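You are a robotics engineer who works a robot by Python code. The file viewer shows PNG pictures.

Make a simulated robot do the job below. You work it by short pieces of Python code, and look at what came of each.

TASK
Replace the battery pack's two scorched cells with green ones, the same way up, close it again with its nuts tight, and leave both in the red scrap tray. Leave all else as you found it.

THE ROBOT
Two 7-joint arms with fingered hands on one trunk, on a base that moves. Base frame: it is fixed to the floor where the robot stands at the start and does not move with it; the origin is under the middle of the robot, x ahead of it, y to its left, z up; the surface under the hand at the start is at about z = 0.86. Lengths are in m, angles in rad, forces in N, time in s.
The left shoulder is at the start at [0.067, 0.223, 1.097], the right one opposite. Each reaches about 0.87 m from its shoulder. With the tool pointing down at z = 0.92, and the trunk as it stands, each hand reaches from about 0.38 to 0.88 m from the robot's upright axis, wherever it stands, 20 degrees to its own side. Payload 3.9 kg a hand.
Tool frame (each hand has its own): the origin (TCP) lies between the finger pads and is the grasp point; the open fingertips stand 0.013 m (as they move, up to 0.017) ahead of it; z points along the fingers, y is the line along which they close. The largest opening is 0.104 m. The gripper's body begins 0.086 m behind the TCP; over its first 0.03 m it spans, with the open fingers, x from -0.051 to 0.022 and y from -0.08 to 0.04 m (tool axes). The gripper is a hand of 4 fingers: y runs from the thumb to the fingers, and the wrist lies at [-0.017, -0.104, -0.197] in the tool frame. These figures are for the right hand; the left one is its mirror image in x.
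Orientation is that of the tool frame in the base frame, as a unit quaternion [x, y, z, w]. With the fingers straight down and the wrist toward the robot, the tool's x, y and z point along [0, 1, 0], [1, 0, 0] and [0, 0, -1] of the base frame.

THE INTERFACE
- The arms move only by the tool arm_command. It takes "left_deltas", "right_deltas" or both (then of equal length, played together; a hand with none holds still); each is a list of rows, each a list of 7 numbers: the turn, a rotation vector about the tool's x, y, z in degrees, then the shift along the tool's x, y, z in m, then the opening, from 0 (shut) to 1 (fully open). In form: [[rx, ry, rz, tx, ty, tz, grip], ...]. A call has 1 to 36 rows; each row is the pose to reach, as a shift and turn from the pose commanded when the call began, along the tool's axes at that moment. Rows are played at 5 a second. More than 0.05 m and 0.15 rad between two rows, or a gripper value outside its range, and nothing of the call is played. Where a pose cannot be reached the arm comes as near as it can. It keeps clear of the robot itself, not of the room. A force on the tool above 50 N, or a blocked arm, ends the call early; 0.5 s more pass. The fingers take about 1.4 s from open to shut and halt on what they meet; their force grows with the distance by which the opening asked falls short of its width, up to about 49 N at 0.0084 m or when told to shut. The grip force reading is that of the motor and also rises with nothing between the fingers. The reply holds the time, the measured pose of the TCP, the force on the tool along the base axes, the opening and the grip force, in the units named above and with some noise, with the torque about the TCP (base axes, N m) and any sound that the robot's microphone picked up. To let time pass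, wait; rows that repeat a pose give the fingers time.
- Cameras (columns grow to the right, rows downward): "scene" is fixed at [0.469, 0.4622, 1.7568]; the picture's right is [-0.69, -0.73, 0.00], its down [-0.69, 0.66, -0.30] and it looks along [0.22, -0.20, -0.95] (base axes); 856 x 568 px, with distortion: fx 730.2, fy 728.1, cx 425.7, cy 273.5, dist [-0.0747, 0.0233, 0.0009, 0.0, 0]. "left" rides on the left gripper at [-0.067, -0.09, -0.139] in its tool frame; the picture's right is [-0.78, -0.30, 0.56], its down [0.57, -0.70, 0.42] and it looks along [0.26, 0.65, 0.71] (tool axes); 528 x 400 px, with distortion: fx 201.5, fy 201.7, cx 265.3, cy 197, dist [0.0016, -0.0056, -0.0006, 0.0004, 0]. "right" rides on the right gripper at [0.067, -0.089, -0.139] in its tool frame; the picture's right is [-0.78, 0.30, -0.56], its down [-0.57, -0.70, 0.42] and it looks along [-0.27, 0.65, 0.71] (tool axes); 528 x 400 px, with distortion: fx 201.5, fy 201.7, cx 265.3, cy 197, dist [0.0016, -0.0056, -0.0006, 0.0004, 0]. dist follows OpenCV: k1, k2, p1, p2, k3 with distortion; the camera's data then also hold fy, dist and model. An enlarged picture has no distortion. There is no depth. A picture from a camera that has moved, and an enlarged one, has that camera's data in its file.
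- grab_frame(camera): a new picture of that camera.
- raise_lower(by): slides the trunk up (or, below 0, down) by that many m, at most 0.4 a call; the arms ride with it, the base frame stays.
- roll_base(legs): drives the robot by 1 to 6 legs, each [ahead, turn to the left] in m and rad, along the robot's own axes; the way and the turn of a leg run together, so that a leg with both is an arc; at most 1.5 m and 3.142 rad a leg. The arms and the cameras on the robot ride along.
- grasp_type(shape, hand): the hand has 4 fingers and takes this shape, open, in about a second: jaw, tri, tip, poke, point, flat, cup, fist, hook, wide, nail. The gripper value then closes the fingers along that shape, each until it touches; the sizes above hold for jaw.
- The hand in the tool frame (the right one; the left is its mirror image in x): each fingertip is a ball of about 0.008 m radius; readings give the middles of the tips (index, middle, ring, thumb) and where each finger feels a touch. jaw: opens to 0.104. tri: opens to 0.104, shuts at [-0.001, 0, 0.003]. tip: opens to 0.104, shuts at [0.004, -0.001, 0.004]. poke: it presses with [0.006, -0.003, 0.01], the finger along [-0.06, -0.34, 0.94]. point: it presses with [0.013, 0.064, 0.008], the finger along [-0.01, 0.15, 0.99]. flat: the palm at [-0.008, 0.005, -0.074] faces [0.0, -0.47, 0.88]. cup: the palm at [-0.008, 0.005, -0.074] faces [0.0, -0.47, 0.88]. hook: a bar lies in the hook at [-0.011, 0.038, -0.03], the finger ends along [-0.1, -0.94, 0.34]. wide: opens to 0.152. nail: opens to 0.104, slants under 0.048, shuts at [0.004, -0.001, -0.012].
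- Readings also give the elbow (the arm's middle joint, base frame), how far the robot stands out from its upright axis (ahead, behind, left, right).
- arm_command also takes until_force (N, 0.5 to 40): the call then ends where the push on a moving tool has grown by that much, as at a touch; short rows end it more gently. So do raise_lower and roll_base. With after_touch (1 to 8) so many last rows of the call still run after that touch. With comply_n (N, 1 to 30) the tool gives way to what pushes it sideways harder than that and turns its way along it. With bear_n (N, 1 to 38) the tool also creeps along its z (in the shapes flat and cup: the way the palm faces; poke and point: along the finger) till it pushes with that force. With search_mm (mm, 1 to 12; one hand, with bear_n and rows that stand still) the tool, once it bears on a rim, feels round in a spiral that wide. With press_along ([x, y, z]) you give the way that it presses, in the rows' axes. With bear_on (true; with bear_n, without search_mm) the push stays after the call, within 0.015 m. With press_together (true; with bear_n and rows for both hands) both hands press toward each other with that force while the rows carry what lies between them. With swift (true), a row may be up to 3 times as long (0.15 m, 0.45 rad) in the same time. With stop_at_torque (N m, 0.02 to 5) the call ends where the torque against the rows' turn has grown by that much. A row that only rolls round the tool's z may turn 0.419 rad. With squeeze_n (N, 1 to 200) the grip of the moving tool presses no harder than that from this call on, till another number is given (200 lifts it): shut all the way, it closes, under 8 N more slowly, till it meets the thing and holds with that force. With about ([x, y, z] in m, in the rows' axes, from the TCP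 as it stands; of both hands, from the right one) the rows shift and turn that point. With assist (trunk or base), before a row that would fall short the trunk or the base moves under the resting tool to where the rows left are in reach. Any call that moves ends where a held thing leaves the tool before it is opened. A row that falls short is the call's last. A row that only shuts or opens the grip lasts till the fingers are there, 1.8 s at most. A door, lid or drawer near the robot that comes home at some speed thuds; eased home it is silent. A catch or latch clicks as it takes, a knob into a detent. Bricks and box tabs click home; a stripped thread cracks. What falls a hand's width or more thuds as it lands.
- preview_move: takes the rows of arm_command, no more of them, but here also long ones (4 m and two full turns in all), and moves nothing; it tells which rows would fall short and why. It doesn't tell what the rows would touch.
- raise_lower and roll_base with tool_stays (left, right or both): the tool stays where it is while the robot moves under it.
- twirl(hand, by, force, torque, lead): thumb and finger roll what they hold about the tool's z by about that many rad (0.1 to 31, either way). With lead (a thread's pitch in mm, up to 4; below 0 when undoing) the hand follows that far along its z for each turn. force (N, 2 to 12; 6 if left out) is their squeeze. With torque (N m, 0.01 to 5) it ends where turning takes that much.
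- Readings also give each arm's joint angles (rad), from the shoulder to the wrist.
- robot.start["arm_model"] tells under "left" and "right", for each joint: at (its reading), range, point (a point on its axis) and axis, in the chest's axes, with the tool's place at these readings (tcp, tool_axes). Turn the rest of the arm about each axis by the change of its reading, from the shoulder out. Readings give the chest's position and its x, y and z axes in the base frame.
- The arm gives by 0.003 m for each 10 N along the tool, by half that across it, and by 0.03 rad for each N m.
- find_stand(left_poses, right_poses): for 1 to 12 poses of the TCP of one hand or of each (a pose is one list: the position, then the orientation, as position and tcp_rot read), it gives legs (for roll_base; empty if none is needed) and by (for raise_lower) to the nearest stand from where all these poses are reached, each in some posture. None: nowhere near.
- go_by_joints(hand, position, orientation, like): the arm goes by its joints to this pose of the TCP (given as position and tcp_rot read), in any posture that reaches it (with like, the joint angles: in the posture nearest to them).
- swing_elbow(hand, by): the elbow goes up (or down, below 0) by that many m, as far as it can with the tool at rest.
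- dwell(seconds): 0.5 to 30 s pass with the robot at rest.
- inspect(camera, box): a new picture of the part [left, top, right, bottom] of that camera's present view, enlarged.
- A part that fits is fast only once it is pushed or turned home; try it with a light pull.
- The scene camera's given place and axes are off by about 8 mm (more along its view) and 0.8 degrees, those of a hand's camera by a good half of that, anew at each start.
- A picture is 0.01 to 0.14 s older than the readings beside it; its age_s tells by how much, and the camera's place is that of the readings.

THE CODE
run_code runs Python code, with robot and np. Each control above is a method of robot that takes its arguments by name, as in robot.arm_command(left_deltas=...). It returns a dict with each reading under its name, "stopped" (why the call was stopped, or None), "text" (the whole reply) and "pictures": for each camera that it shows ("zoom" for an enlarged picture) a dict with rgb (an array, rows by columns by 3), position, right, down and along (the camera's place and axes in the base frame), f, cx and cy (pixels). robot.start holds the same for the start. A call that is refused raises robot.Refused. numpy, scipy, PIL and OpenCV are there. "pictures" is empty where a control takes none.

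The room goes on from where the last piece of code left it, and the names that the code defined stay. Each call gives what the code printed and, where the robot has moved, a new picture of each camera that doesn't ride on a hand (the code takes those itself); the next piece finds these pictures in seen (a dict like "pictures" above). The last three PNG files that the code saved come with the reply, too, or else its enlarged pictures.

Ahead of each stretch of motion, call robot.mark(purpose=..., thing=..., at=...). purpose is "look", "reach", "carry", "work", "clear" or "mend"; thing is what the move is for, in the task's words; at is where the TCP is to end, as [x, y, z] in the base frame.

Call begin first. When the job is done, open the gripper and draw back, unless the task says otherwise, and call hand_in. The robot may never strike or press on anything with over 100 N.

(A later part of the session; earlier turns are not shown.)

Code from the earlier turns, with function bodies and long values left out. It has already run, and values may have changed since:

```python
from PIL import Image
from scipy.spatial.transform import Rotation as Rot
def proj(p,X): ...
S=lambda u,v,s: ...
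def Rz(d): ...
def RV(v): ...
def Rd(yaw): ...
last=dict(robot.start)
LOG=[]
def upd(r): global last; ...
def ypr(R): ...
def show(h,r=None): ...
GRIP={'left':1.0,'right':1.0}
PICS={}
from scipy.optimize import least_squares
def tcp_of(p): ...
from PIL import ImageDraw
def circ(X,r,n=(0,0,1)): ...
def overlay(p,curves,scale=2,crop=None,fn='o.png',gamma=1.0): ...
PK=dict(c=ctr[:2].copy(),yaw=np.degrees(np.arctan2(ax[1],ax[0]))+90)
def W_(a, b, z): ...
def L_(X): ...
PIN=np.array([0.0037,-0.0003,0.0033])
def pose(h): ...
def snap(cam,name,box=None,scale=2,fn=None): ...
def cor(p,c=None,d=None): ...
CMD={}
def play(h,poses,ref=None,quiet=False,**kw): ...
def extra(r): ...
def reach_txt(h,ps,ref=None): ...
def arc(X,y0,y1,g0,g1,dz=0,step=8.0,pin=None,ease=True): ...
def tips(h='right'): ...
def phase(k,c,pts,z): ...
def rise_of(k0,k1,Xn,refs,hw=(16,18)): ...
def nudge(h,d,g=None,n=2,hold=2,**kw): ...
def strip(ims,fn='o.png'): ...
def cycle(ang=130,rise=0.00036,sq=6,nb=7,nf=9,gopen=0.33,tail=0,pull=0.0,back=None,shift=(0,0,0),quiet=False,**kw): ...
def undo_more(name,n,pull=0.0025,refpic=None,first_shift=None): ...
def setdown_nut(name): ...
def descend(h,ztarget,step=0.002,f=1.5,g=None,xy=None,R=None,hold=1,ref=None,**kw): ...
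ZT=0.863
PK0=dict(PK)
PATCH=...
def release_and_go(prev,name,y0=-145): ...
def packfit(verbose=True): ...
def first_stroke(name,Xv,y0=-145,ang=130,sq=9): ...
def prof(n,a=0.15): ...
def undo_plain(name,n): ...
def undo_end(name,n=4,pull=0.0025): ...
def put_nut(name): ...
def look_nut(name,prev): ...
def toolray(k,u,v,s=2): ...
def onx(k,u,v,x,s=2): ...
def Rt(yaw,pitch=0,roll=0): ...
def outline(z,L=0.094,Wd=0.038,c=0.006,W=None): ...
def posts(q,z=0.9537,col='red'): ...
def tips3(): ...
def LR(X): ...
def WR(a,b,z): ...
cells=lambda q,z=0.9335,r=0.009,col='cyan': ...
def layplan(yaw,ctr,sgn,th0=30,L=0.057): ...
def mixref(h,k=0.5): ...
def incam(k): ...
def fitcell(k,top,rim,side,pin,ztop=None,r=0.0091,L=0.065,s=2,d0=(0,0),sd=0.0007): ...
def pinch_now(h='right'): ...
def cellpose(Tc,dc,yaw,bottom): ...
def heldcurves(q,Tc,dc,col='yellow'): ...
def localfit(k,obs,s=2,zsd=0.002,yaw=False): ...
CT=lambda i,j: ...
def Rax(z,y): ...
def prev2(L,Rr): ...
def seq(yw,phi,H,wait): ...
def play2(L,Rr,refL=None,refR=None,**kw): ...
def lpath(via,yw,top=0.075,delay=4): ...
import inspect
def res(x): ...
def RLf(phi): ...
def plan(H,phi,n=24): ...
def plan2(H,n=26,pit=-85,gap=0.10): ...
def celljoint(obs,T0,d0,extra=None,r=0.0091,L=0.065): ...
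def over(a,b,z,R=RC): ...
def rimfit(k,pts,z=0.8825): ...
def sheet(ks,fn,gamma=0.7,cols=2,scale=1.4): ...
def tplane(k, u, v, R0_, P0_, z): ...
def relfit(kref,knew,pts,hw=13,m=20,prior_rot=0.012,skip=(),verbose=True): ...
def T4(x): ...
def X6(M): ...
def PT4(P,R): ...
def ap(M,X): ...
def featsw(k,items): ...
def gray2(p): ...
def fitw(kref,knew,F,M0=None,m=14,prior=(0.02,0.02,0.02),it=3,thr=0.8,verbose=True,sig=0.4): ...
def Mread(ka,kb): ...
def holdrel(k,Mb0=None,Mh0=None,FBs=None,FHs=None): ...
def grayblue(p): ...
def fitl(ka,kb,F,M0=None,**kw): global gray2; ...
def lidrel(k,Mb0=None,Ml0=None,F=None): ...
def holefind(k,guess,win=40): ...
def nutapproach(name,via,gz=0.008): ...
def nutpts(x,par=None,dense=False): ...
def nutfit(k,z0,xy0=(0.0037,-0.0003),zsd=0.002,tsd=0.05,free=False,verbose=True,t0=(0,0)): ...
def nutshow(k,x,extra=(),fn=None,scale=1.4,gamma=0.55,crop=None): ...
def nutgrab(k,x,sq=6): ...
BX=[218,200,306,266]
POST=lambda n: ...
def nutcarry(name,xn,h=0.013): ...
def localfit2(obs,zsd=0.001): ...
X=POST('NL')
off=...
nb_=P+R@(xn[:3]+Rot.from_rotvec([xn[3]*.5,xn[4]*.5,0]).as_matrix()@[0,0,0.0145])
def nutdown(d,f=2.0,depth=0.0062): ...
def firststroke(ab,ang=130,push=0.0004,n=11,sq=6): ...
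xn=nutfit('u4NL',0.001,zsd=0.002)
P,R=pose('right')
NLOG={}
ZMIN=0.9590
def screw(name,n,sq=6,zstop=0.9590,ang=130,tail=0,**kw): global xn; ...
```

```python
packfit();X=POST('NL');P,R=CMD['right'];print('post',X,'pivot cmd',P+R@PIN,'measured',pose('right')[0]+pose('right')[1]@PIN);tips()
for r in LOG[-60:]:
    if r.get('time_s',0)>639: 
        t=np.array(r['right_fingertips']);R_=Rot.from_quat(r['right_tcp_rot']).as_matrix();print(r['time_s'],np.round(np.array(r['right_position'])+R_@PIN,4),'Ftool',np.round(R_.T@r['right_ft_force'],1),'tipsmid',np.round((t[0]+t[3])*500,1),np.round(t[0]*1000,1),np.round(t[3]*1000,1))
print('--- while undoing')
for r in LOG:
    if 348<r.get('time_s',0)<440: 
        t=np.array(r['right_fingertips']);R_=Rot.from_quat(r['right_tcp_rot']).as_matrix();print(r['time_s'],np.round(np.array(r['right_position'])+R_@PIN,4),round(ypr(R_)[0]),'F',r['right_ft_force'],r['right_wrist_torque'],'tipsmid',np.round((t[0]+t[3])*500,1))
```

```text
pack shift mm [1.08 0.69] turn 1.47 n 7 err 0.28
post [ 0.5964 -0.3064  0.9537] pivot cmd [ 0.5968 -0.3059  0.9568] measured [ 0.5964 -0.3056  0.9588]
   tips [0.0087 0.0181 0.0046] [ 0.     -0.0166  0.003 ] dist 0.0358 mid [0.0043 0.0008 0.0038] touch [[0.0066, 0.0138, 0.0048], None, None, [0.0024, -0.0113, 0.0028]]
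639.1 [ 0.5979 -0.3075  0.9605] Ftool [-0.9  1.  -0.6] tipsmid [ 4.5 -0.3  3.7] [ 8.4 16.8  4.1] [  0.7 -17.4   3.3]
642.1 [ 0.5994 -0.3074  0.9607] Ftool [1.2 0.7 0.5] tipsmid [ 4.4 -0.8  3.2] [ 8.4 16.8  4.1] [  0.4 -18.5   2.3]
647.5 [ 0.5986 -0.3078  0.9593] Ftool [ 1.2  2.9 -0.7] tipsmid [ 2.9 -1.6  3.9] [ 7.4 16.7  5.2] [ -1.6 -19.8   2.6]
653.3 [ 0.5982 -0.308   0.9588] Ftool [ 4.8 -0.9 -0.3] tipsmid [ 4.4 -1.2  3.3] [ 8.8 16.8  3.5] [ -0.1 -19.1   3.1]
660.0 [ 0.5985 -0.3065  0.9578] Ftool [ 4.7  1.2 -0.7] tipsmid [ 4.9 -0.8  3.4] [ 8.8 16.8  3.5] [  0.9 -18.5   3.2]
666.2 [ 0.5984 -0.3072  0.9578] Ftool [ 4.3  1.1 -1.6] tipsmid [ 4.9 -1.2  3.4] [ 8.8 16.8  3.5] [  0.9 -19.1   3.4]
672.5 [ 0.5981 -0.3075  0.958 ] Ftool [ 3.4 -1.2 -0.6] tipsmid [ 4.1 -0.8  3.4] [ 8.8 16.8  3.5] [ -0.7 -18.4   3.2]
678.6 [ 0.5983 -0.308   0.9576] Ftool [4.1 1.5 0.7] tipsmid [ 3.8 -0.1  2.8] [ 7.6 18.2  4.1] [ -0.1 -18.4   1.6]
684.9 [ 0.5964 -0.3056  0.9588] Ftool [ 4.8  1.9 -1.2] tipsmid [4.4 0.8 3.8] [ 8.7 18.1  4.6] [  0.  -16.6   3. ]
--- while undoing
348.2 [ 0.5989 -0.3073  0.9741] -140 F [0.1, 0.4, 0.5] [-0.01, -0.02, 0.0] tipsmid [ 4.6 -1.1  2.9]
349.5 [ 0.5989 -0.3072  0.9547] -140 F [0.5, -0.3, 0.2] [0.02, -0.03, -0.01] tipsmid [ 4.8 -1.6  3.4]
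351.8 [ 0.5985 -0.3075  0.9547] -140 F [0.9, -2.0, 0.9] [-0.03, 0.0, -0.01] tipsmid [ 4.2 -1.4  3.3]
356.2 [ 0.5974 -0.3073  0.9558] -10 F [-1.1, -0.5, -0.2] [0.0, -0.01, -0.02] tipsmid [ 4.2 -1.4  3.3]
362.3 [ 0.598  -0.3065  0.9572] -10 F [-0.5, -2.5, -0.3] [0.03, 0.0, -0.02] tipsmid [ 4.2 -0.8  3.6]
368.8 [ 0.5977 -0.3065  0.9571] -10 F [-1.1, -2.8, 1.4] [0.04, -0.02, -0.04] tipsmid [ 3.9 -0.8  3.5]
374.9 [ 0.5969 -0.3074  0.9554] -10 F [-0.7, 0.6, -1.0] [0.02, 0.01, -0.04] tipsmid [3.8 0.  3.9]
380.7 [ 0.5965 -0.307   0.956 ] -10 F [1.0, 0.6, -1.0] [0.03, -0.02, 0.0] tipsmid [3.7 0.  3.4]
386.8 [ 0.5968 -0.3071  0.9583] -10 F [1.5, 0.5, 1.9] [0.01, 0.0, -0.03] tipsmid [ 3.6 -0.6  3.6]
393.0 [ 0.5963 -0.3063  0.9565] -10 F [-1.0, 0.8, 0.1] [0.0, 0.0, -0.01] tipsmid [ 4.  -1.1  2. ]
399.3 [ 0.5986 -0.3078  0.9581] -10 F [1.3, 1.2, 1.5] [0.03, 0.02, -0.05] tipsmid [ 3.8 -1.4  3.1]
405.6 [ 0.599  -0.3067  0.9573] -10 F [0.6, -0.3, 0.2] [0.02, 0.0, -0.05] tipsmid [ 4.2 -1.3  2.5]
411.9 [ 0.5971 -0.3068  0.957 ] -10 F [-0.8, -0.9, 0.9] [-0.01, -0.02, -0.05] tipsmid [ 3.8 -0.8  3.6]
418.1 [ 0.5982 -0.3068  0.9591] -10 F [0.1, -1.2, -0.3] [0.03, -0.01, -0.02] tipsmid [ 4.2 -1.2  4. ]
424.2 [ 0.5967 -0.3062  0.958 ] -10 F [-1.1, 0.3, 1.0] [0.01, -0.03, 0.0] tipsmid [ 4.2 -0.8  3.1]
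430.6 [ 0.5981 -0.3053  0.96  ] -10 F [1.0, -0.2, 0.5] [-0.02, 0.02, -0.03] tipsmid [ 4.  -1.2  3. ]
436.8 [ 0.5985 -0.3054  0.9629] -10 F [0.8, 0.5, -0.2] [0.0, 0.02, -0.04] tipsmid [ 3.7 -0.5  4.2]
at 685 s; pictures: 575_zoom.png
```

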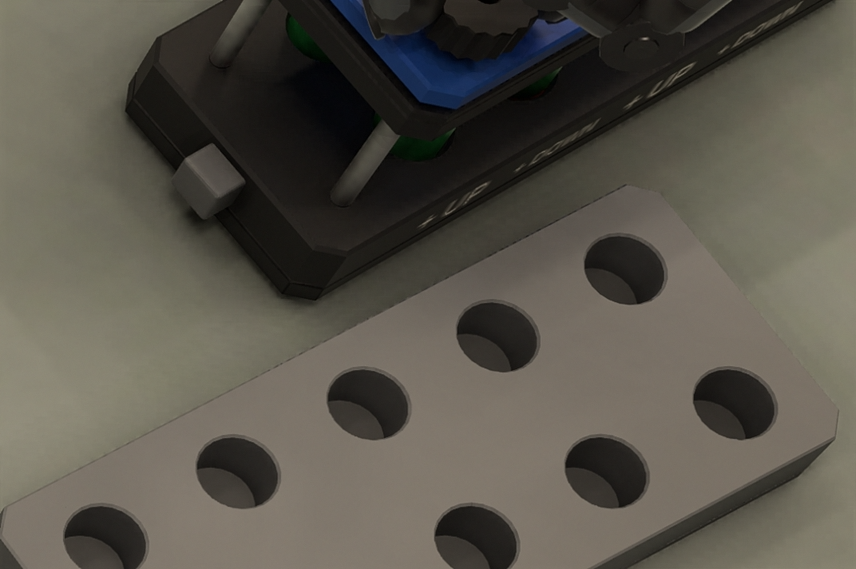

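```python
def axiserr(ang=130,k=3500.):
    P,R=CMD['right'];Rs=R@RV([0,0,-ang]);F=np.array(last.get('right_mean force') or last['right_ft_force'])
    A=(R.T-Rs.T)[:2,:2];return np.linalg.solve(A,(R.T@F)[:2]/k),np.linalg.norm(F[:2])
def screw(name,n,sq=6,zstop=0.9580,ang=130,tail=0,first=None,**kw):
    global xn
    for i in range(n):
        P,R=pose('right');e,f=axiserr(ang);e=e*(0 if f<1.3 else 0.85 if f<3.5 else 1.2)
        if i==0 and first is not None: e=np.array(first)
        ez=-(xn[2]-0.0012);dz=np.clip(ez*0.6,-0.0007,0.0007) if abs(ez)>0.0006 else 0
        dz=max(dz-0.00036,ZMIN-min(P[2],CMD['right'][0][2]+0.001));dz=min(dz,0.0005)
        r=cycle(-ang,rise=dz,sq=sq,nb=7,nf=8,shift=(e[0],e[1],0),quiet=True,tail=tail,**kw)
        if r['stopped']: CMD['right']=pose('right')
        k=f'w{name}{len(NLOG.setdefault(name,[]))}';snap('right',k,box=BX,scale=None);xn=nutfit(k,0.001,zsd=0.002);P,R=pose('right');Wn=P+R@xn[:3];NLOG[name].append((k,xn,Wn));print('      world',Wn,'shifted',np.round(e*1000,1),round(dz*1000,1),r.get('sound',''))
        if r['stopped'] or Wn[2]<zstop: break
    nutshow(k,xn,fn='w.png',scale=2)
print(axiserr())
screw('NL',3,zstop=0.957)
```

```text
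(array([-0.0001, -0.0008]), np.float64(5.154609587543949))
t=691.3 right p=[ 0.5944 -0.3046  0.96  ] ypr=[-140.16   -0.1    -0.21] F=[0.5, -4.0, -0.2] T=[-0.01, -0.02, 0.01] w=0.0176 gf=6.2 stop=None
  nut wNL7 top mm [2.35 0.14 1.02] tilt [0.2 0.3] phase 1.4 n 69 med 0.27 
      world [ 0.5958 -0.3065  0.959 ] shifted [-0.1 -1. ] -1.1 
t=697.4 right p=[ 0.5938 -0.3042  0.9592] ypr=[-140.16   -0.04   -0.36] F=[-0.4, 0.5, -0.3] T=[-0.01, 0.02, 0.05] w=0.0221 gf=2.8 stop=None
  nut wNL8 top mm [2.75 0.62 0.62] tilt [0.3 0.4] phase 9.1 n 79 med 0.22 
      world [ 0.5951 -0.3067  0.9586] shifted [-0.2 -0.7] -0.4 
t=703.7 right p=[ 0.5943 -0.3052  0.9599] ypr=[-139.9    -0.05   -0.1 ] F=[0.0, 1.4, -0.6] T=[-0.03, -0.01, 0.02] w=0.0231 gf=5.6 stop=None
  nut wNL9 top mm [2.61 0.72 0.75] tilt [ 0.2 -0.1] phase 7.5 n 75 med 0.25 
      world [ 0.5954 -0.3077  0.9592] shifted [-0.  0.] -0.2
at 704 s; pictures: scene, w.png
```

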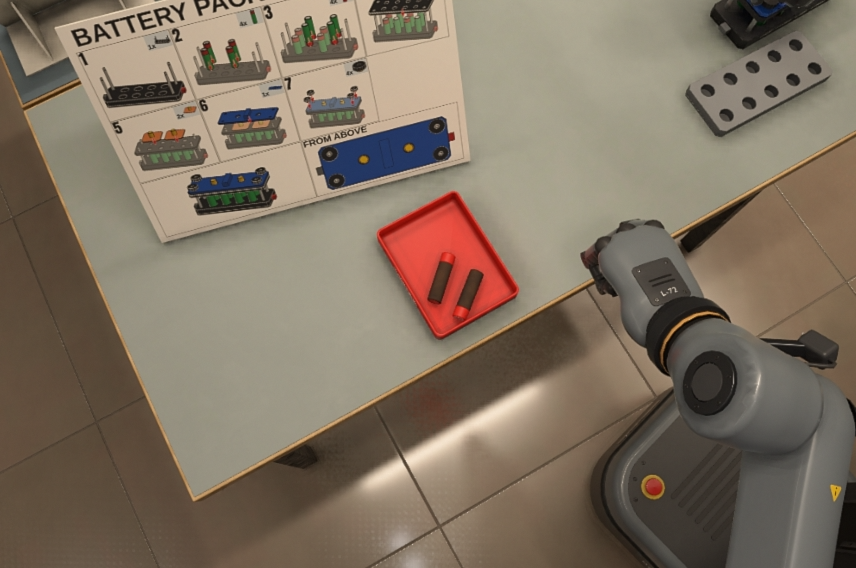

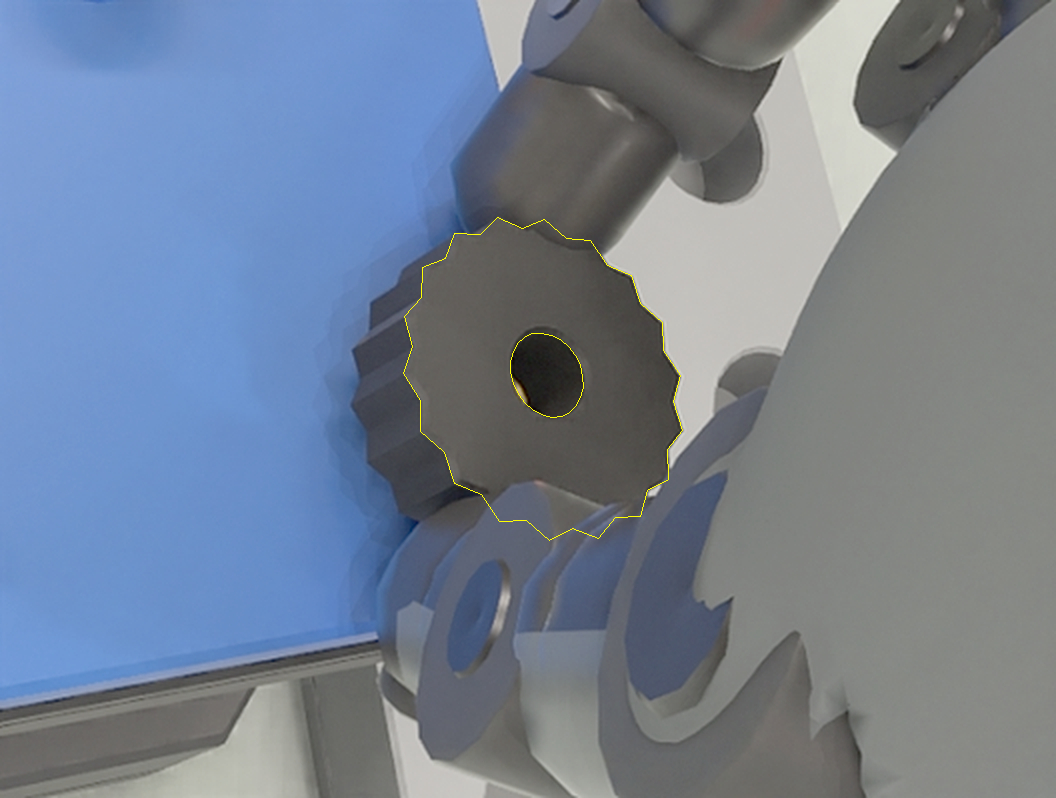

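```python
screw('NL',3,zstop=0.955,stop_at_torque=0.09)
def holes(ks,fn='hs.png'):
    ims=[]
    for k in ks:
        x=nutfit(k,0.001,zsd=0.002,verbose=False);u=proj(incam(k),x[:3])[0];im=overlay(incam(k),[],scale=4,fn=None,gamma=0.5,crop=[u[0]-32,u[1]-32,u[0]+32,u[1]+32]);ImageDraw.Draw(im).text((4,4),k,fill='yellow');ims.append(im)
    strip(ims,fn)
holes(['s0NL','s1NL']+[k for k,_,_ in NLOG['NL'][-4:]])
```

```text
t=710.1 right p=[ 0.5957 -0.3045  0.9595] ypr=[-140.05   -0.03   -0.62] F=[0.5, -0.2, 0.5] T=[-0.05, -0.02, 0.04] w=0.02 gf=6.1 stop=None
  nut wNL10 top mm [2.21 0.13 1.01] tilt [0.5 0.5] phase 11.9 n 75 med 0.23 
      world [ 0.597  -0.3063  0.9585] shifted [0.1 0.2] -0.4 
t=716.0 right p=[ 0.5961 -0.3046  0.9596] ypr=[-140.16   -0.1     0.05] F=[0.5, -2.4, 0.5] T=[0.02, -0.02, 0.08] w=0.0208 gf=5.9 stop=None
  nut wNL11 top mm [1.83 0.45 1.19] tilt [0.2 0.3] phase 18.1 n 69 med 0.35 
      world [ 0.5969 -0.3063  0.9584] shifted [ 0. -0.] -0.1 
t=722.4 right p=[ 0.594  -0.3018  0.9617] ypr=[-138.67   -0.09   -0.21] F=[0.1, 3.4, -1.6] T=[0.01, 0.02, 0.05] w=0.0163 gf=5.8 stop=stopped in row 19 (right hand): the held thing left the tool; the commanded pose is now the measured one
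  nut wNL12 top mm [ 5.78 -6.67 -0.65] tilt [4.4 2.8] phase 6.0 n 18 med 0.71 
      world [ 0.6028 -0.3017  0.9623] shifted [-0.1 -0.3] 0.0
at 723 s; pictures: scene, w.png, hs.png
```

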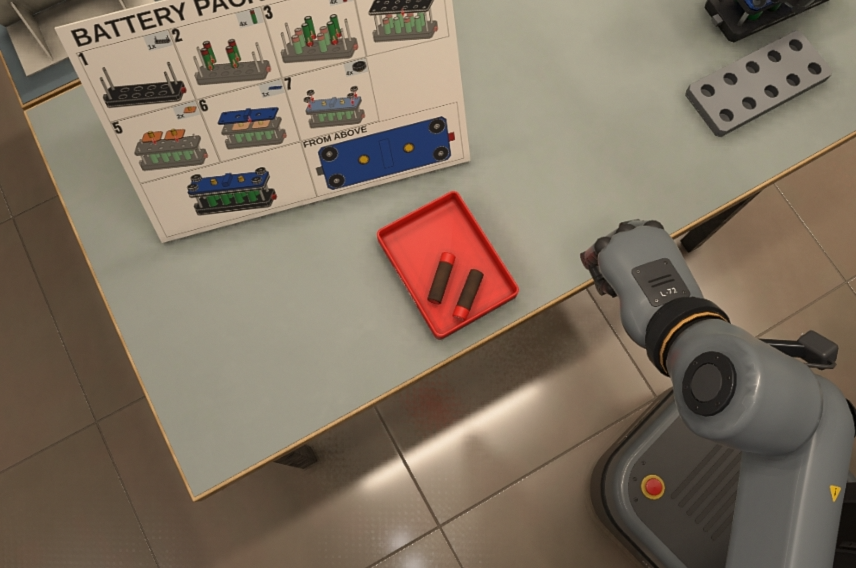

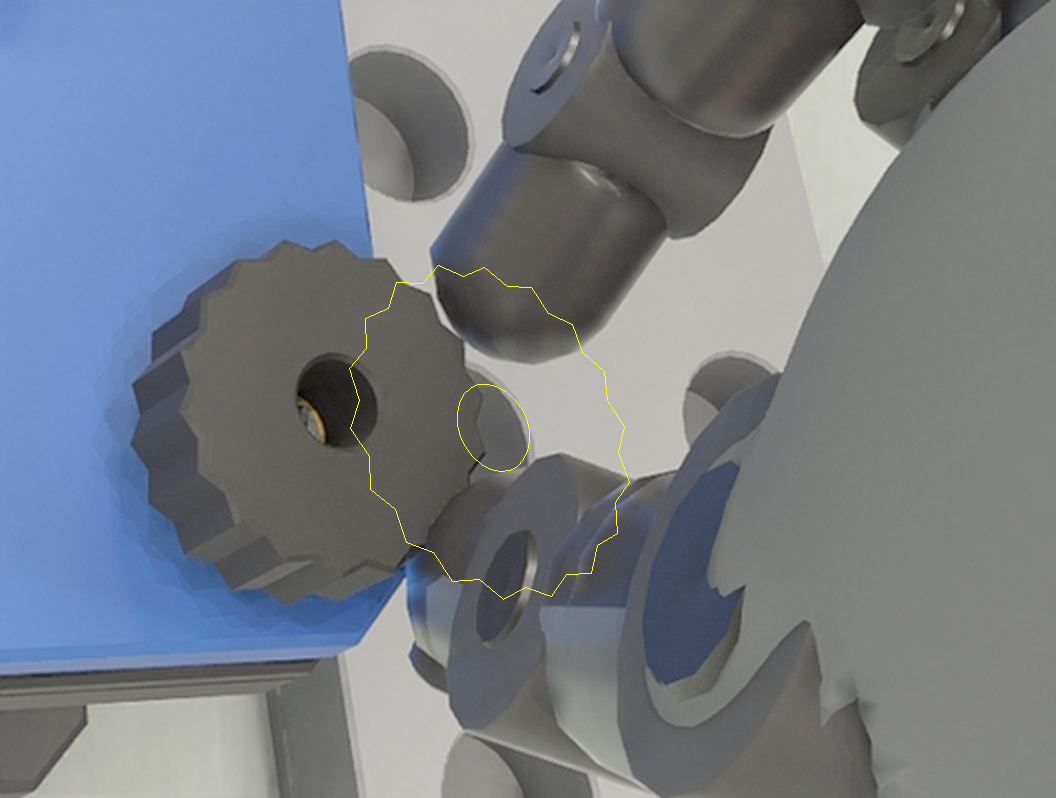

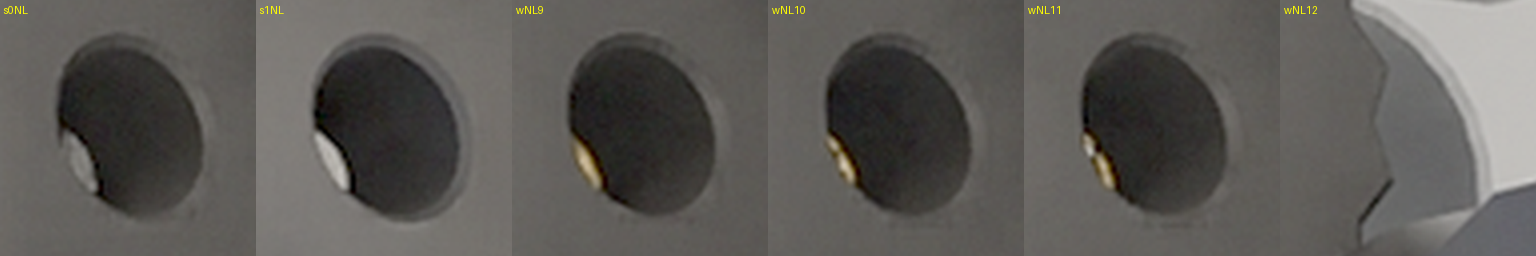

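```python
print(last['text'][-900:]);tips()
try: packfit()
except Exception as e: print(e)
snap('scene','v0s',box=[690,0,833,95],scale=1.3)
snap('right','v0',scale=2)
x=nutfit('wNL12',0.003,xy0=(0.014,0.002),zsd=0.003);P,R=pose('right');print(P+R@x[:3],POST('NL'));nutshow('wNL12',x,fn='w.png',scale=2)
```

```text
tcp_rot: [0.911, -0.412, -0.002, 0.0]
right_ft_force: [0.1, 3.4, -1.6]
right_wrist_torque: [0.01, 0.02, 0.05]
right_gripper_width: 0.0163
right_gripper_force: 5.8
right_shape: tip
right_fingertips: [[0.008, 0.0096, 0.0017], [-0.0111, -0.0019, -0.0568], [-0.0295, -0.0036, -0.0647], [-0.0019, -0.0159, 0.0024]]
right_touch: [-, -, -, [0.0038, -0.0125, 0.0032]]
right_joint angles: [1.799, 0.887, -1.957, 0.909, -1.279, 1.988, -0.529]
right_elbow: [0.3392, -0.3316, 1.2125]
right joints allow a turn about the tool's z of: [3.491, -2.618]
trunk travel left (down, up): [-0.556, 0.384]
robot x, y, heading: [0.0013, 0.0004, -0.005]
stands out: [0.736, 0.238, 0.574, 0.407]
chest position: [0.0007, 0.0012, 1.1037]
chest axes: [[1.0, 0.0003, -0.0001], [-0.0003, 1.0, -0.0008], [0.0001, 0.0008, 1.0]]
stopped in row 19 (right hand): the held thing left the tool; the commanded pose is now the measured one
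   tips [0.008  0.0096 0.0017] [-0.0019 -0.0159  0.0024] dist 0.0274 mid [ 0.0031 -0.0032  0.002 ] touch [None, None, None, [0.0038, -0.0125, 0.0032]]
  pack shift mm [12.24 -0.35] turn 0.0 n 1 err 0.0
  nut wNL12 top mm [10.29  3.    2.47] tilt [0.7 8.4] phase 5.1 n 21 med 0.23 
[ 0.5985 -0.3115  0.9592] [ 0.6097 -0.3073  0.9537]
at 723 s; pictures: v0s.png, v0.png, w.png
```

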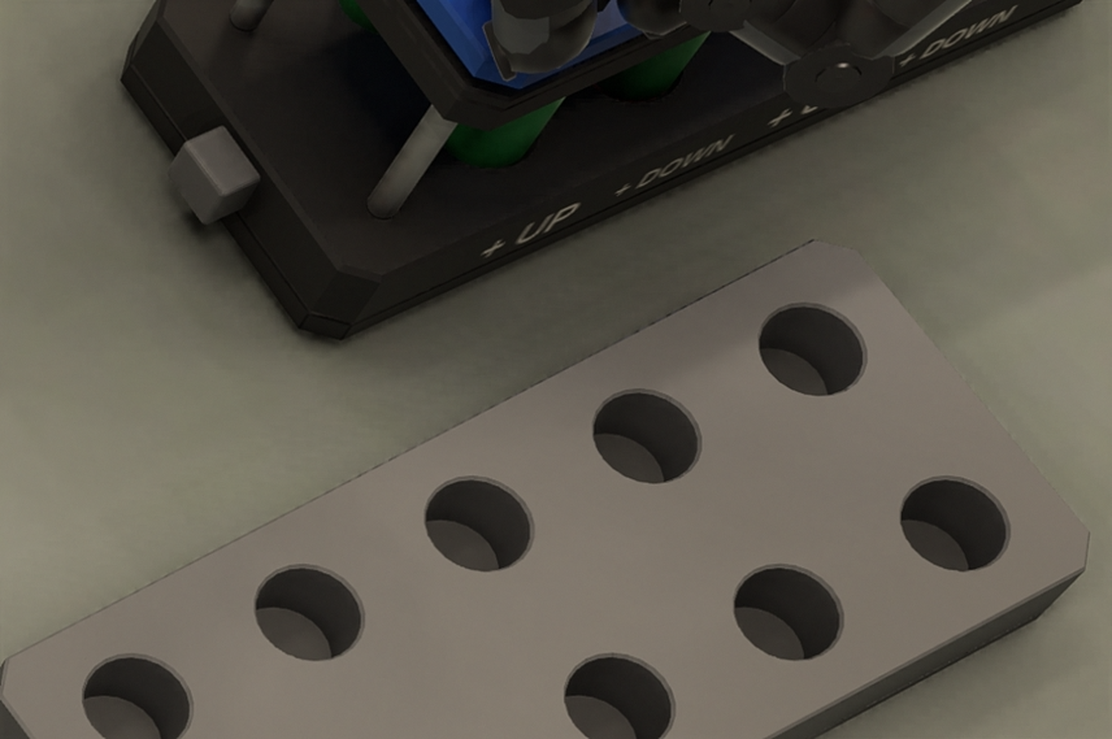

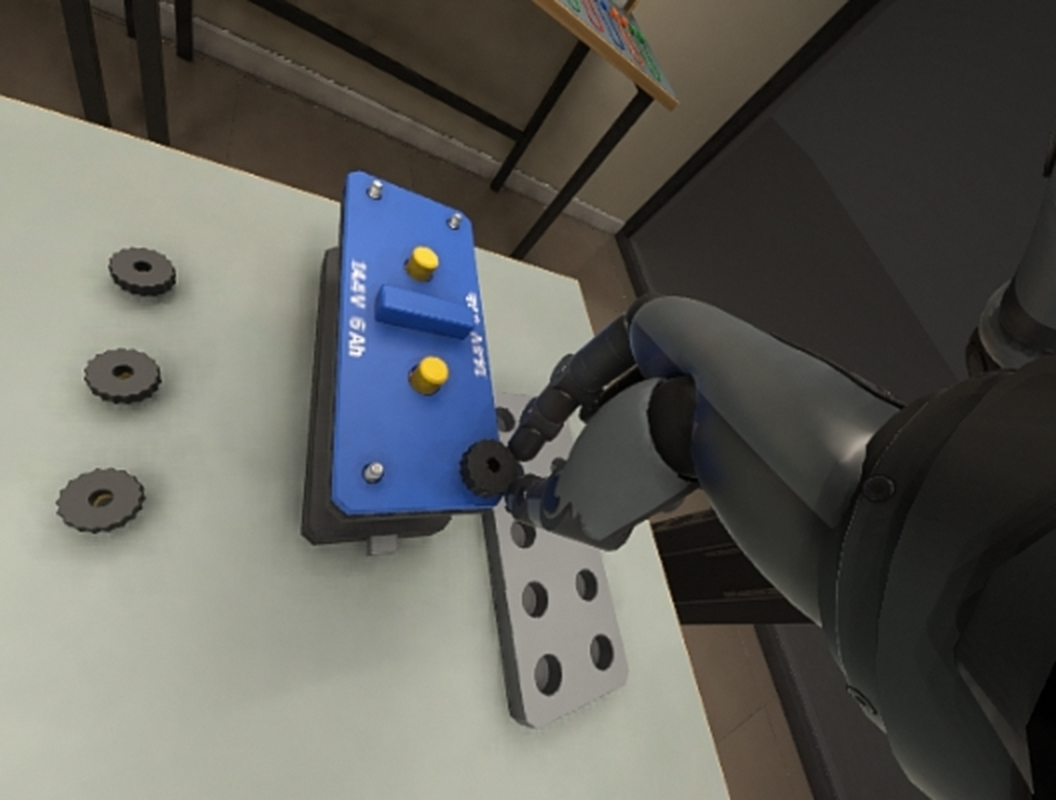

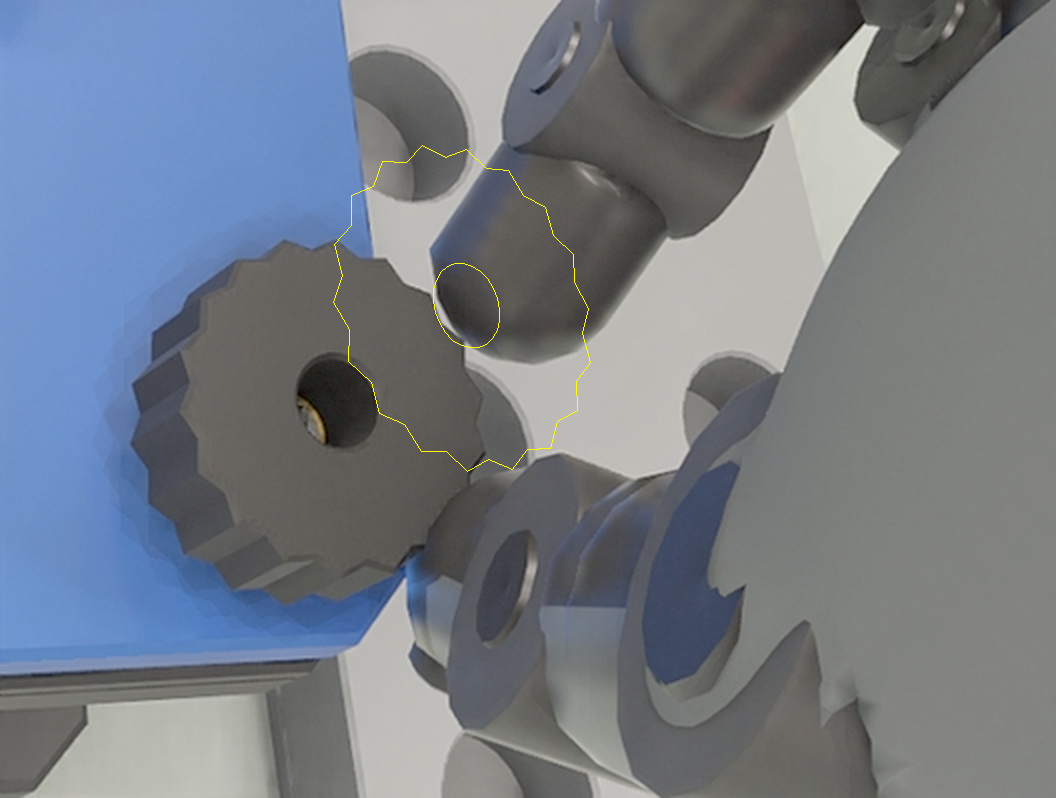

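```python
snap('right','v1',box=[120,70,300,206],scale=None);snap('right','v2',box=[130,165,290,286],scale=None)
overlay(cor('v1'),[],fn='v1.png',gamma=0.6);overlay(cor('v2'),[],fn='v2.png',gamma=0.6)
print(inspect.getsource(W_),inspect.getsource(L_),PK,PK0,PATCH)
```

```text
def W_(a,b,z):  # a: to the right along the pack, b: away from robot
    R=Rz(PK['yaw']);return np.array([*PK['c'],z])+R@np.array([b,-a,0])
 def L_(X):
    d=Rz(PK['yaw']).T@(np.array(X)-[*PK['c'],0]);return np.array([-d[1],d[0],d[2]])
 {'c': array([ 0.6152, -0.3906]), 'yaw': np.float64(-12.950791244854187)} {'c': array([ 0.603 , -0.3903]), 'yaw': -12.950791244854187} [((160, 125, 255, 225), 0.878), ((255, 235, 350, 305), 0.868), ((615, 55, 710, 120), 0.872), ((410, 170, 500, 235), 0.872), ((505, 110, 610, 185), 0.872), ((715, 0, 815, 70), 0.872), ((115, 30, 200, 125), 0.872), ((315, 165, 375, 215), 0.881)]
at 723 s; pictures: v1.png, v2.png
```

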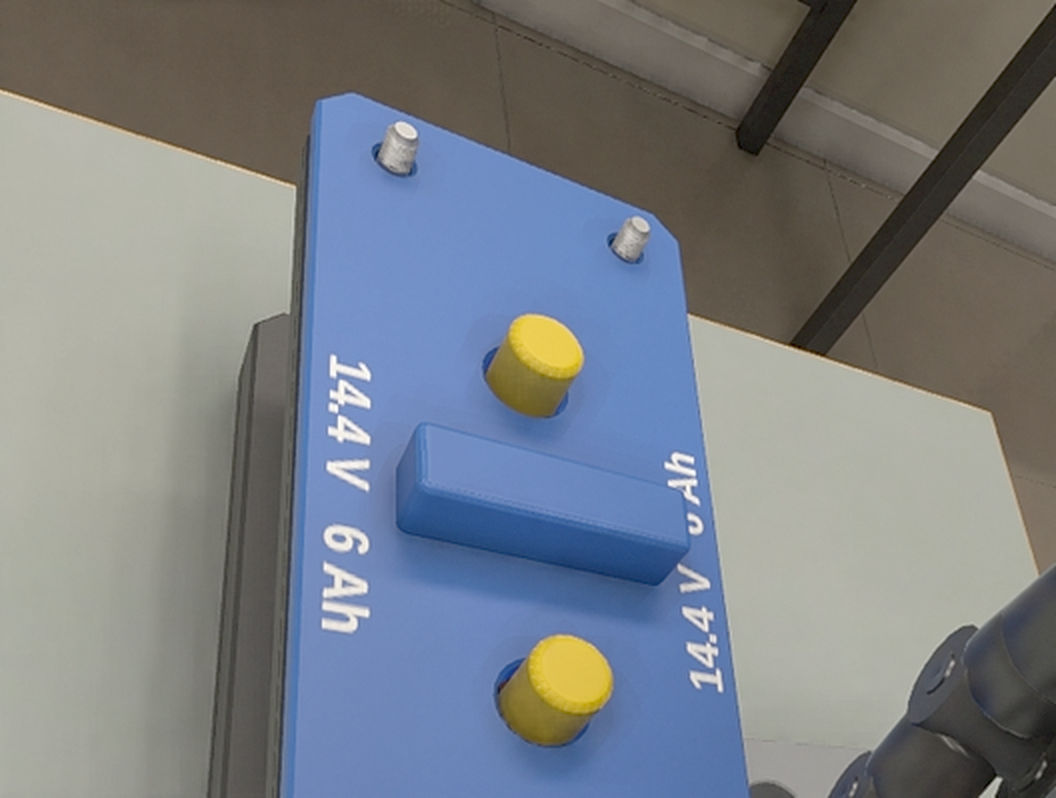

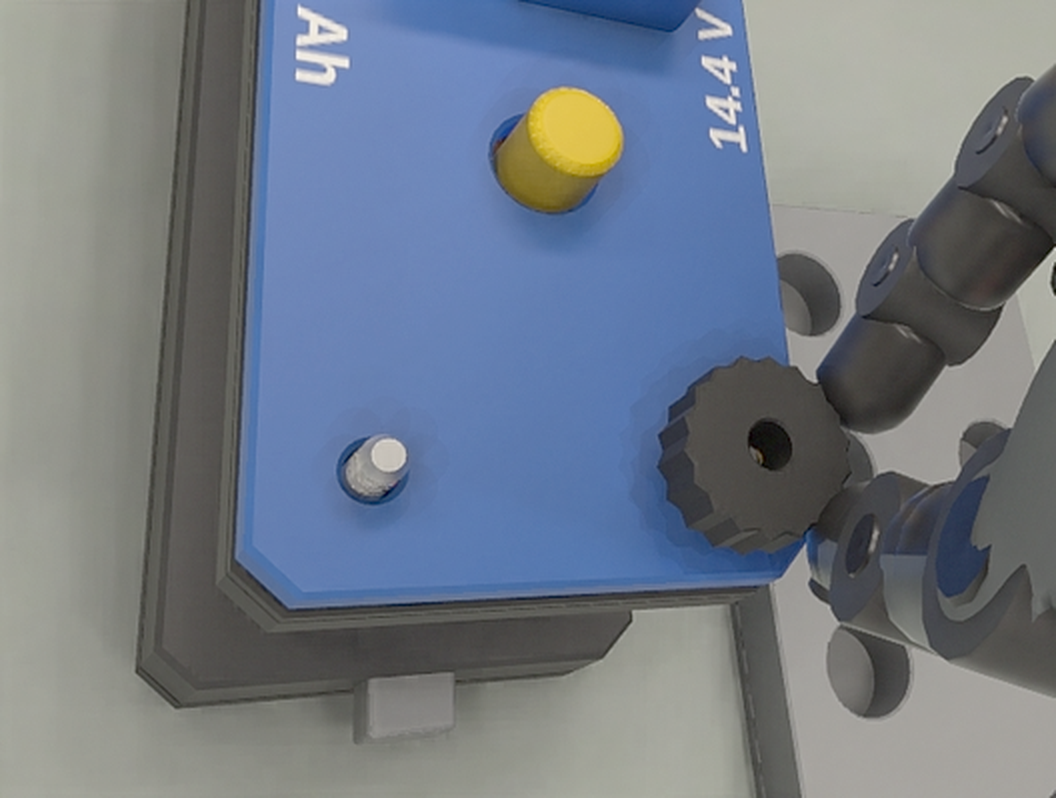

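```python
def packsolve(obs,tilt=True,set_=True,zsd=0.001):
    """obs: (k,(a,b,z),u,v)"""
    def W(x,abz):
        X=Rz(x[2])@np.array([abz[1],-abz[0],abz[2]-ZT]);return np.array([x[0],x[1],ZT+x[3]])+Rot.from_rotvec([x[4],x[5],0]).as_matrix()@X
    def res(x): return np.r_[np.ravel([(proj(cor(k),W(x,p))[0]-S(u,v,2))/cor(k)['f']/0.0015 for k,p,u,v in obs]),x[3]/zsd,x[4:6]/(0.1 if tilt else 0.002)]
    s=least_squares(res,[*PK['c'],PK['yaw'],0,0,0],x_scale=[1e-3,1e-3,0.5,1e-3,1e-2,1e-2]);x=s.x
    print('  pack',x[:2],'yaw',round(x[2],2),'dz',round(x[3]*1000,2),'tilt',np.round(np.degrees(x[4:]),2),np.round(s.fun,1))
    if set_: PK.update(c=x[:2].copy(),yaw=x[2])
    return lambda abz:W(x,abz)
obs=[('v1',(.08,.024,.9537),405,131),('v1',(.08,-.024,.9537),640,224),('v1',(.034,0,.9559),547,344),('v1',(-.034,0,.9559),572,671),('v2',(-.08,.024,.9537),390,454),('v2',(-.034,0,.9559),576,129)]
Wf=packsolve(obs)
def heightat(k,a,b,u,v,z0):
    s=least_squares(lambda z:proj(cor(k),Wf((a,b,z[0])))[0]-S(u,v,2),[z0],x_scale=1e-3);return round(s.x[0],4),np.round(s.fun,1)
print('lid FR',heightat('v1',.08,.024,396,159,.944),'NR',heightat('v1',.08,-.024,627,248,.944),'FL',heightat('v2',-.08,.024,373,470,.944),'nut',heightat('v2',-.08,-.024,771,444,.9586))
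P,R=pose('right');X=R.T@(Wf((-.08,-.024,.9586))-P);print(X)
x=nutfit('wNL12',X[2],xy0=X[:2],zsd=0.003);print(P+R@x[:3],Wf((-.08,-.024,.9586)));nutshow('wNL12',x,fn='w.png',scale=2)
```

```text
pack [ 0.6126 -0.388 ] yaw -17.05 dz 1.3 tilt [ 1.56 -0.05] [-0.2 -0.2  1.  -0.1 -0.3  0.8 -1.1  0.3  1.  -0.3 -0.7 -0.2  1.3  0.3 -0. ]
lid FR (np.float64(0.9471), array([-0.4, -0.1])) NR (np.float64(0.9467), array([0.5, 0.3])) FL (np.float64(0.9466), array([1.2, 1.1])) nut (np.float64(0.9576), array([1.6, 2.5]))
[ 0.0166 -0.0108 -0.0005]
  nut wNL12 top mm [ 16.61 -10.11   2.92] tilt [0.6 0.1] phase 5.0 n 81 med 0.29 
[ 0.6126 -0.3076  0.9587] [ 0.6131 -0.3071  0.9621]
at 723 s; pictures: w.png
```

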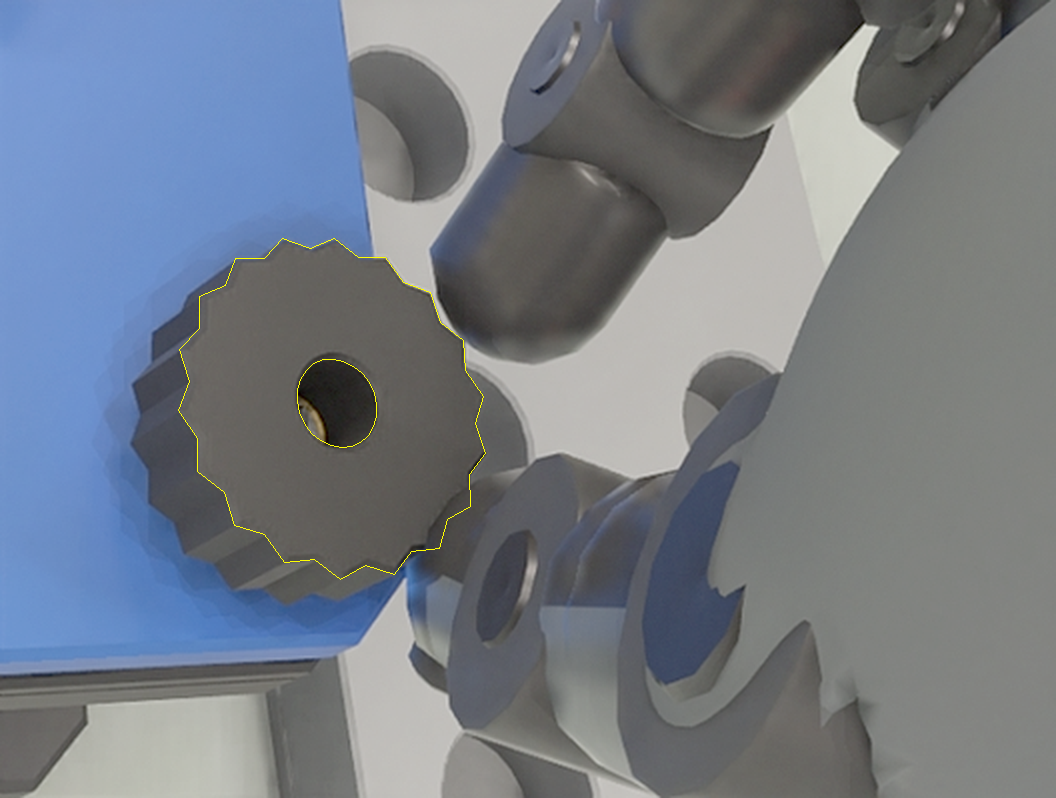

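```python
def holes(items,fn='hs.png',cols=6):
    ims=[]
    for it in items:
        k,X=it if isinstance(it,tuple) else (it,None)
        t=incam(k);P,R=tcp_of(PICS[k])
        if X is None: X=np.array([0.003,0.0004,max(0.001,P[2]-0.9586) if P[2]>0.968 else 0.001])
        X,_,_=holefind(k,X);u=proj(t,X)[0];h=t['f']*0.026;im=overlay(t,[],scale=128/h,fn=None,gamma=0.5,crop=[u[0]-h,u[1]-h,u[0]+h,u[1]+h]).resize((256,256));ImageDraw.Draw(im).text((4,4),f"{k} t={PICS[k]['state']['time_s']} yaw {ypr(R)[0]:.0f}",fill='yellow');ims.append(im)
    W=Image.new('RGB',(256*cols,256*((len(ims)+cols-1)//cols)));[W.paste(im,(256*(i%cols),256*(i//cols))) for i,im in enumerate(ims)];W.save(fn)
for k in ['a5','a6','a7','a8','a9','b0','b1','b2','b3','c0','c1z','d0','d1','d2','e0','e1','e2','e3','e9','s0NR','s1NR','s2NR','s0FL','s1FL','s2FL']:
    if PICS[k]['cam']=='right': P,R=tcp_of(PICS[k]);print(k,PICS[k]['state']['time_s'],P,round(ypr(R)[0]),PICS[k]['f'],PICS[k]['state']['right_wrist_torque'])
holes(['s0NR','s1NR','s2NR','s0FL','s1FL','s2FL','s0NL','s1NL','s2NL','gNL','gFL','g0','wNL8','wNL9','wNL10','wNL11',('wNL12',x[:3])])
```

```text
a5 35.5 [ 0.6059 -0.4747  0.9596] -87 804.9 [0.03, 0.0, 0.0]
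a6 37.6 [ 0.6062 -0.4724  0.957 ] -140 804.9 [0.02, 0.01, 0.01]
a7 39.4 [ 0.605  -0.47    0.9571] -140 804.9 [-0.17, -0.24, -0.02]
a8 40.0 [ 0.6047 -0.4703  0.9569] -140 1209.2 [0.14, 0.09, -0.02]
a9 41.7 [ 0.6032 -0.4705  0.9561] -140 1209.2 [0.0, -0.11, -0.04]
b0 42.8 [ 0.6073 -0.4717  0.9588] -140 1209.2 [0.0, 0.0, -0.02]
b1 46.9 [ 0.6081 -0.477   0.9589] -20 1209.2 [0.0, -0.01, -0.03]
b2 53.6 [ 0.608  -0.476   0.9602] -20 1209.2 [0.01, 0.0, -0.01]
b3 53.6 [ 0.608  -0.476   0.9602] -20 663.0 [0.01, 0.0, -0.01]
c0 59.9 [ 0.6084 -0.4784  0.96  ] -20 663.0 [-0.02, 0.04, 0.0]
c1z 66.0 [ 0.609  -0.4764  0.9587] -20 1209.2 [0.03, 0.01, -0.02]
d0 72.2 [ 0.6103 -0.4773  0.9623] -15 663.0 [0.02, 0.02, -0.04]
d1 78.9 [ 0.61   -0.4771  0.9626] -15 663.0 [-0.01, 0.01, -0.02]
d2 85.2 [ 0.6099 -0.4783  0.9646] -15 663.0 [-0.04, -0.01, -0.01]
e0 92.1 [ 0.6091 -0.4777  0.9629] -15 663.0 [0.02, 0.01, -0.04]
e1 99.3 [ 0.6091 -0.4776  0.9639] -15 663.0 [0.0, 0.03, -0.03]
e2 106.2 [ 0.6084 -0.4775  0.9648] -15 663.0 [-0.04, 0.03, -0.05]
e3 112.8 [ 0.6091 -0.4784  0.9655] -15 663.0 [-0.03, 0.02, 0.03]
e9 132.0 [ 0.6084 -0.4773  0.9664] -15 663.0 [0.02, 0.03, 0.01]
s0NR 147.2 [ 0.5602 -0.4603  0.9595] -145 1209.2 [0.02, 0.0, 0.0]
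s1NR 151.7 [ 0.5622 -0.4665  0.9592] -15 1209.2 [-0.01, -0.01, -0.06]
s2NR 169.5 [ 0.5616 -0.4661  0.9618] -15 1209.2 [-0.02, 0.01, 0.0]
s0FL 245.3 [ 0.6428 -0.3144  0.9591] -135 1209.2 [-0.04, 0.0, -0.01]
s1FL 249.7 [ 0.644  -0.3208  0.9614] -5 1209.2 [-0.04, 0.01, -0.05]
s2FL 268.5 [ 0.6435 -0.3222  0.9592] -5 1209.2 [0.02, 0.02, -0.02]
at 723 s; pictures: hs.png
```

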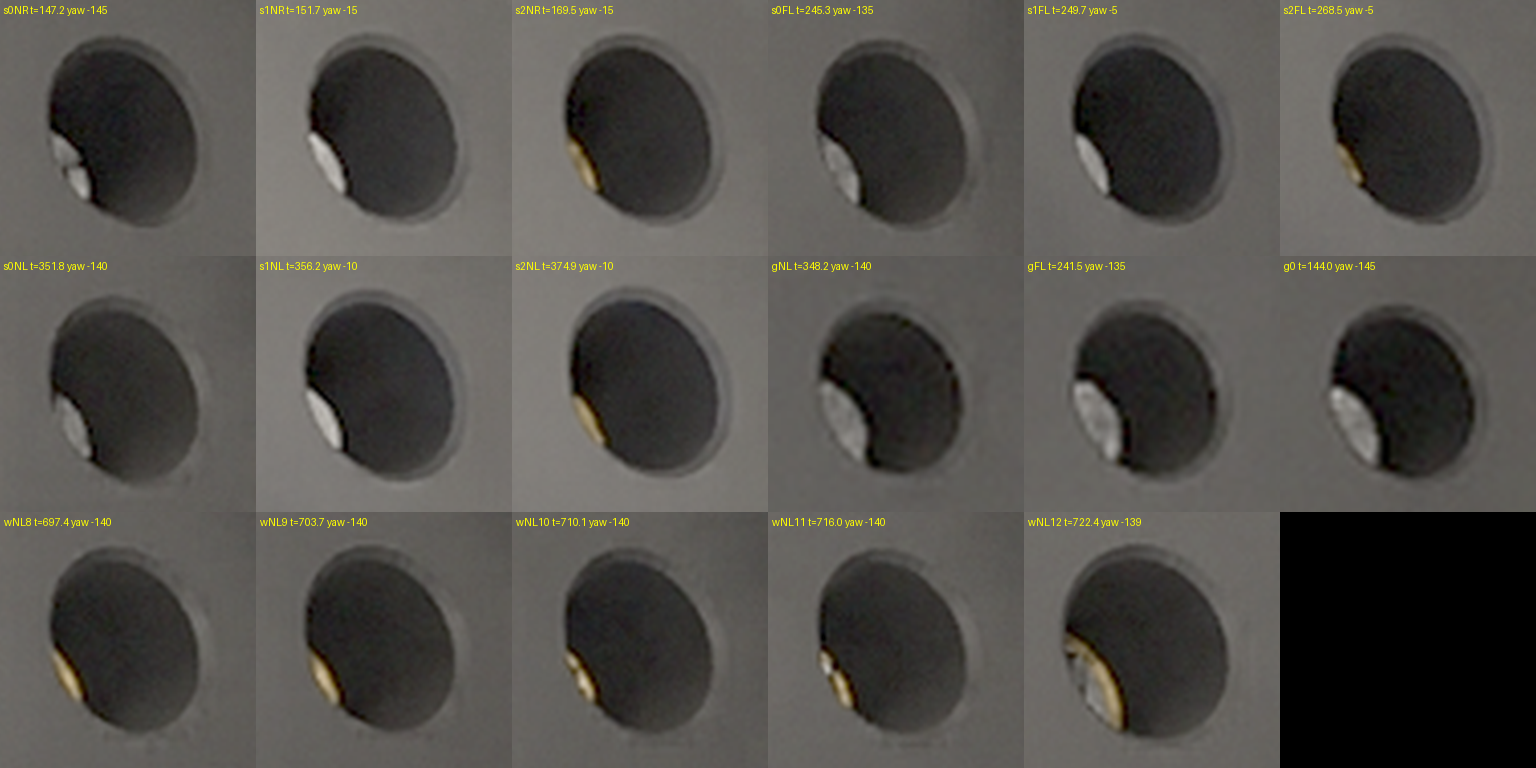

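```python
P,R=pose('right');CMD['right']=(P,R)
Xn=np.array([0.6126,-0.3076,0.9586])
robot.mark(purpose='mend',thing='nut',at=[float(Xn[0]),float(Xn[1]),0.959])
ps=[(P,R,0.36)]+[(P+[0,0,z]+np.r_[(Xn-P)[:2]*t,0],Rd(-138.7+a),0.4) for z,t,a in((0.004,0,0),(0.012,0.1,2),(0.02,0.5,8),(0.023,0.9,15))]
r=play('right',ps,ref=(P,R))
upd(robot.grasp_type(shape='tri',hand='right'));GRIP['right']=1.0;show('right');print(last['right_fingertips'])
snap('right','v3',box=[130,100,330,300],scale=None)
q=cor('v3');overlay(q,[(q,circ(POST(n),0.002),'red') for n in('FL','FR','NR')]+[(q,circ(W_(a,0,0.9559),0.007),'red') for a in(-.034,.034)]+[(q,circ(POST('NL')+[0,0,0.005],0.013),'red')],fn='v3.png',gamma=0.6)
```

```text
t=725.9 right p=[ 0.6122 -0.3082  0.9834] ypr=[-123.61    0.08   -0.14] F=[-0.2, 0.6, -0.1] T=[-0.02, -0.01, 0.01] w=0.0408 gf=0.1 stop=None
   >> right joints allow a turn about the tool's z of: [0.524, -2.269]
t=726.8 right p=[ 0.6123 -0.3083  0.9833] ypr=[-123.72    0.04   -0.25] F=[-0.2, -0.6, -0.7] T=[-0.02, 0.01, -0.01] w=0.096 gf=0.1 stop=None
[[0.0115, 0.0579, 0.003], [-0.0111, 0.0564, 0.004], [-0.03, -0.0068, -0.0538], [0.0002, -0.058, 0.0013]]
at 727 s; pictures: scene, v3.png
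```

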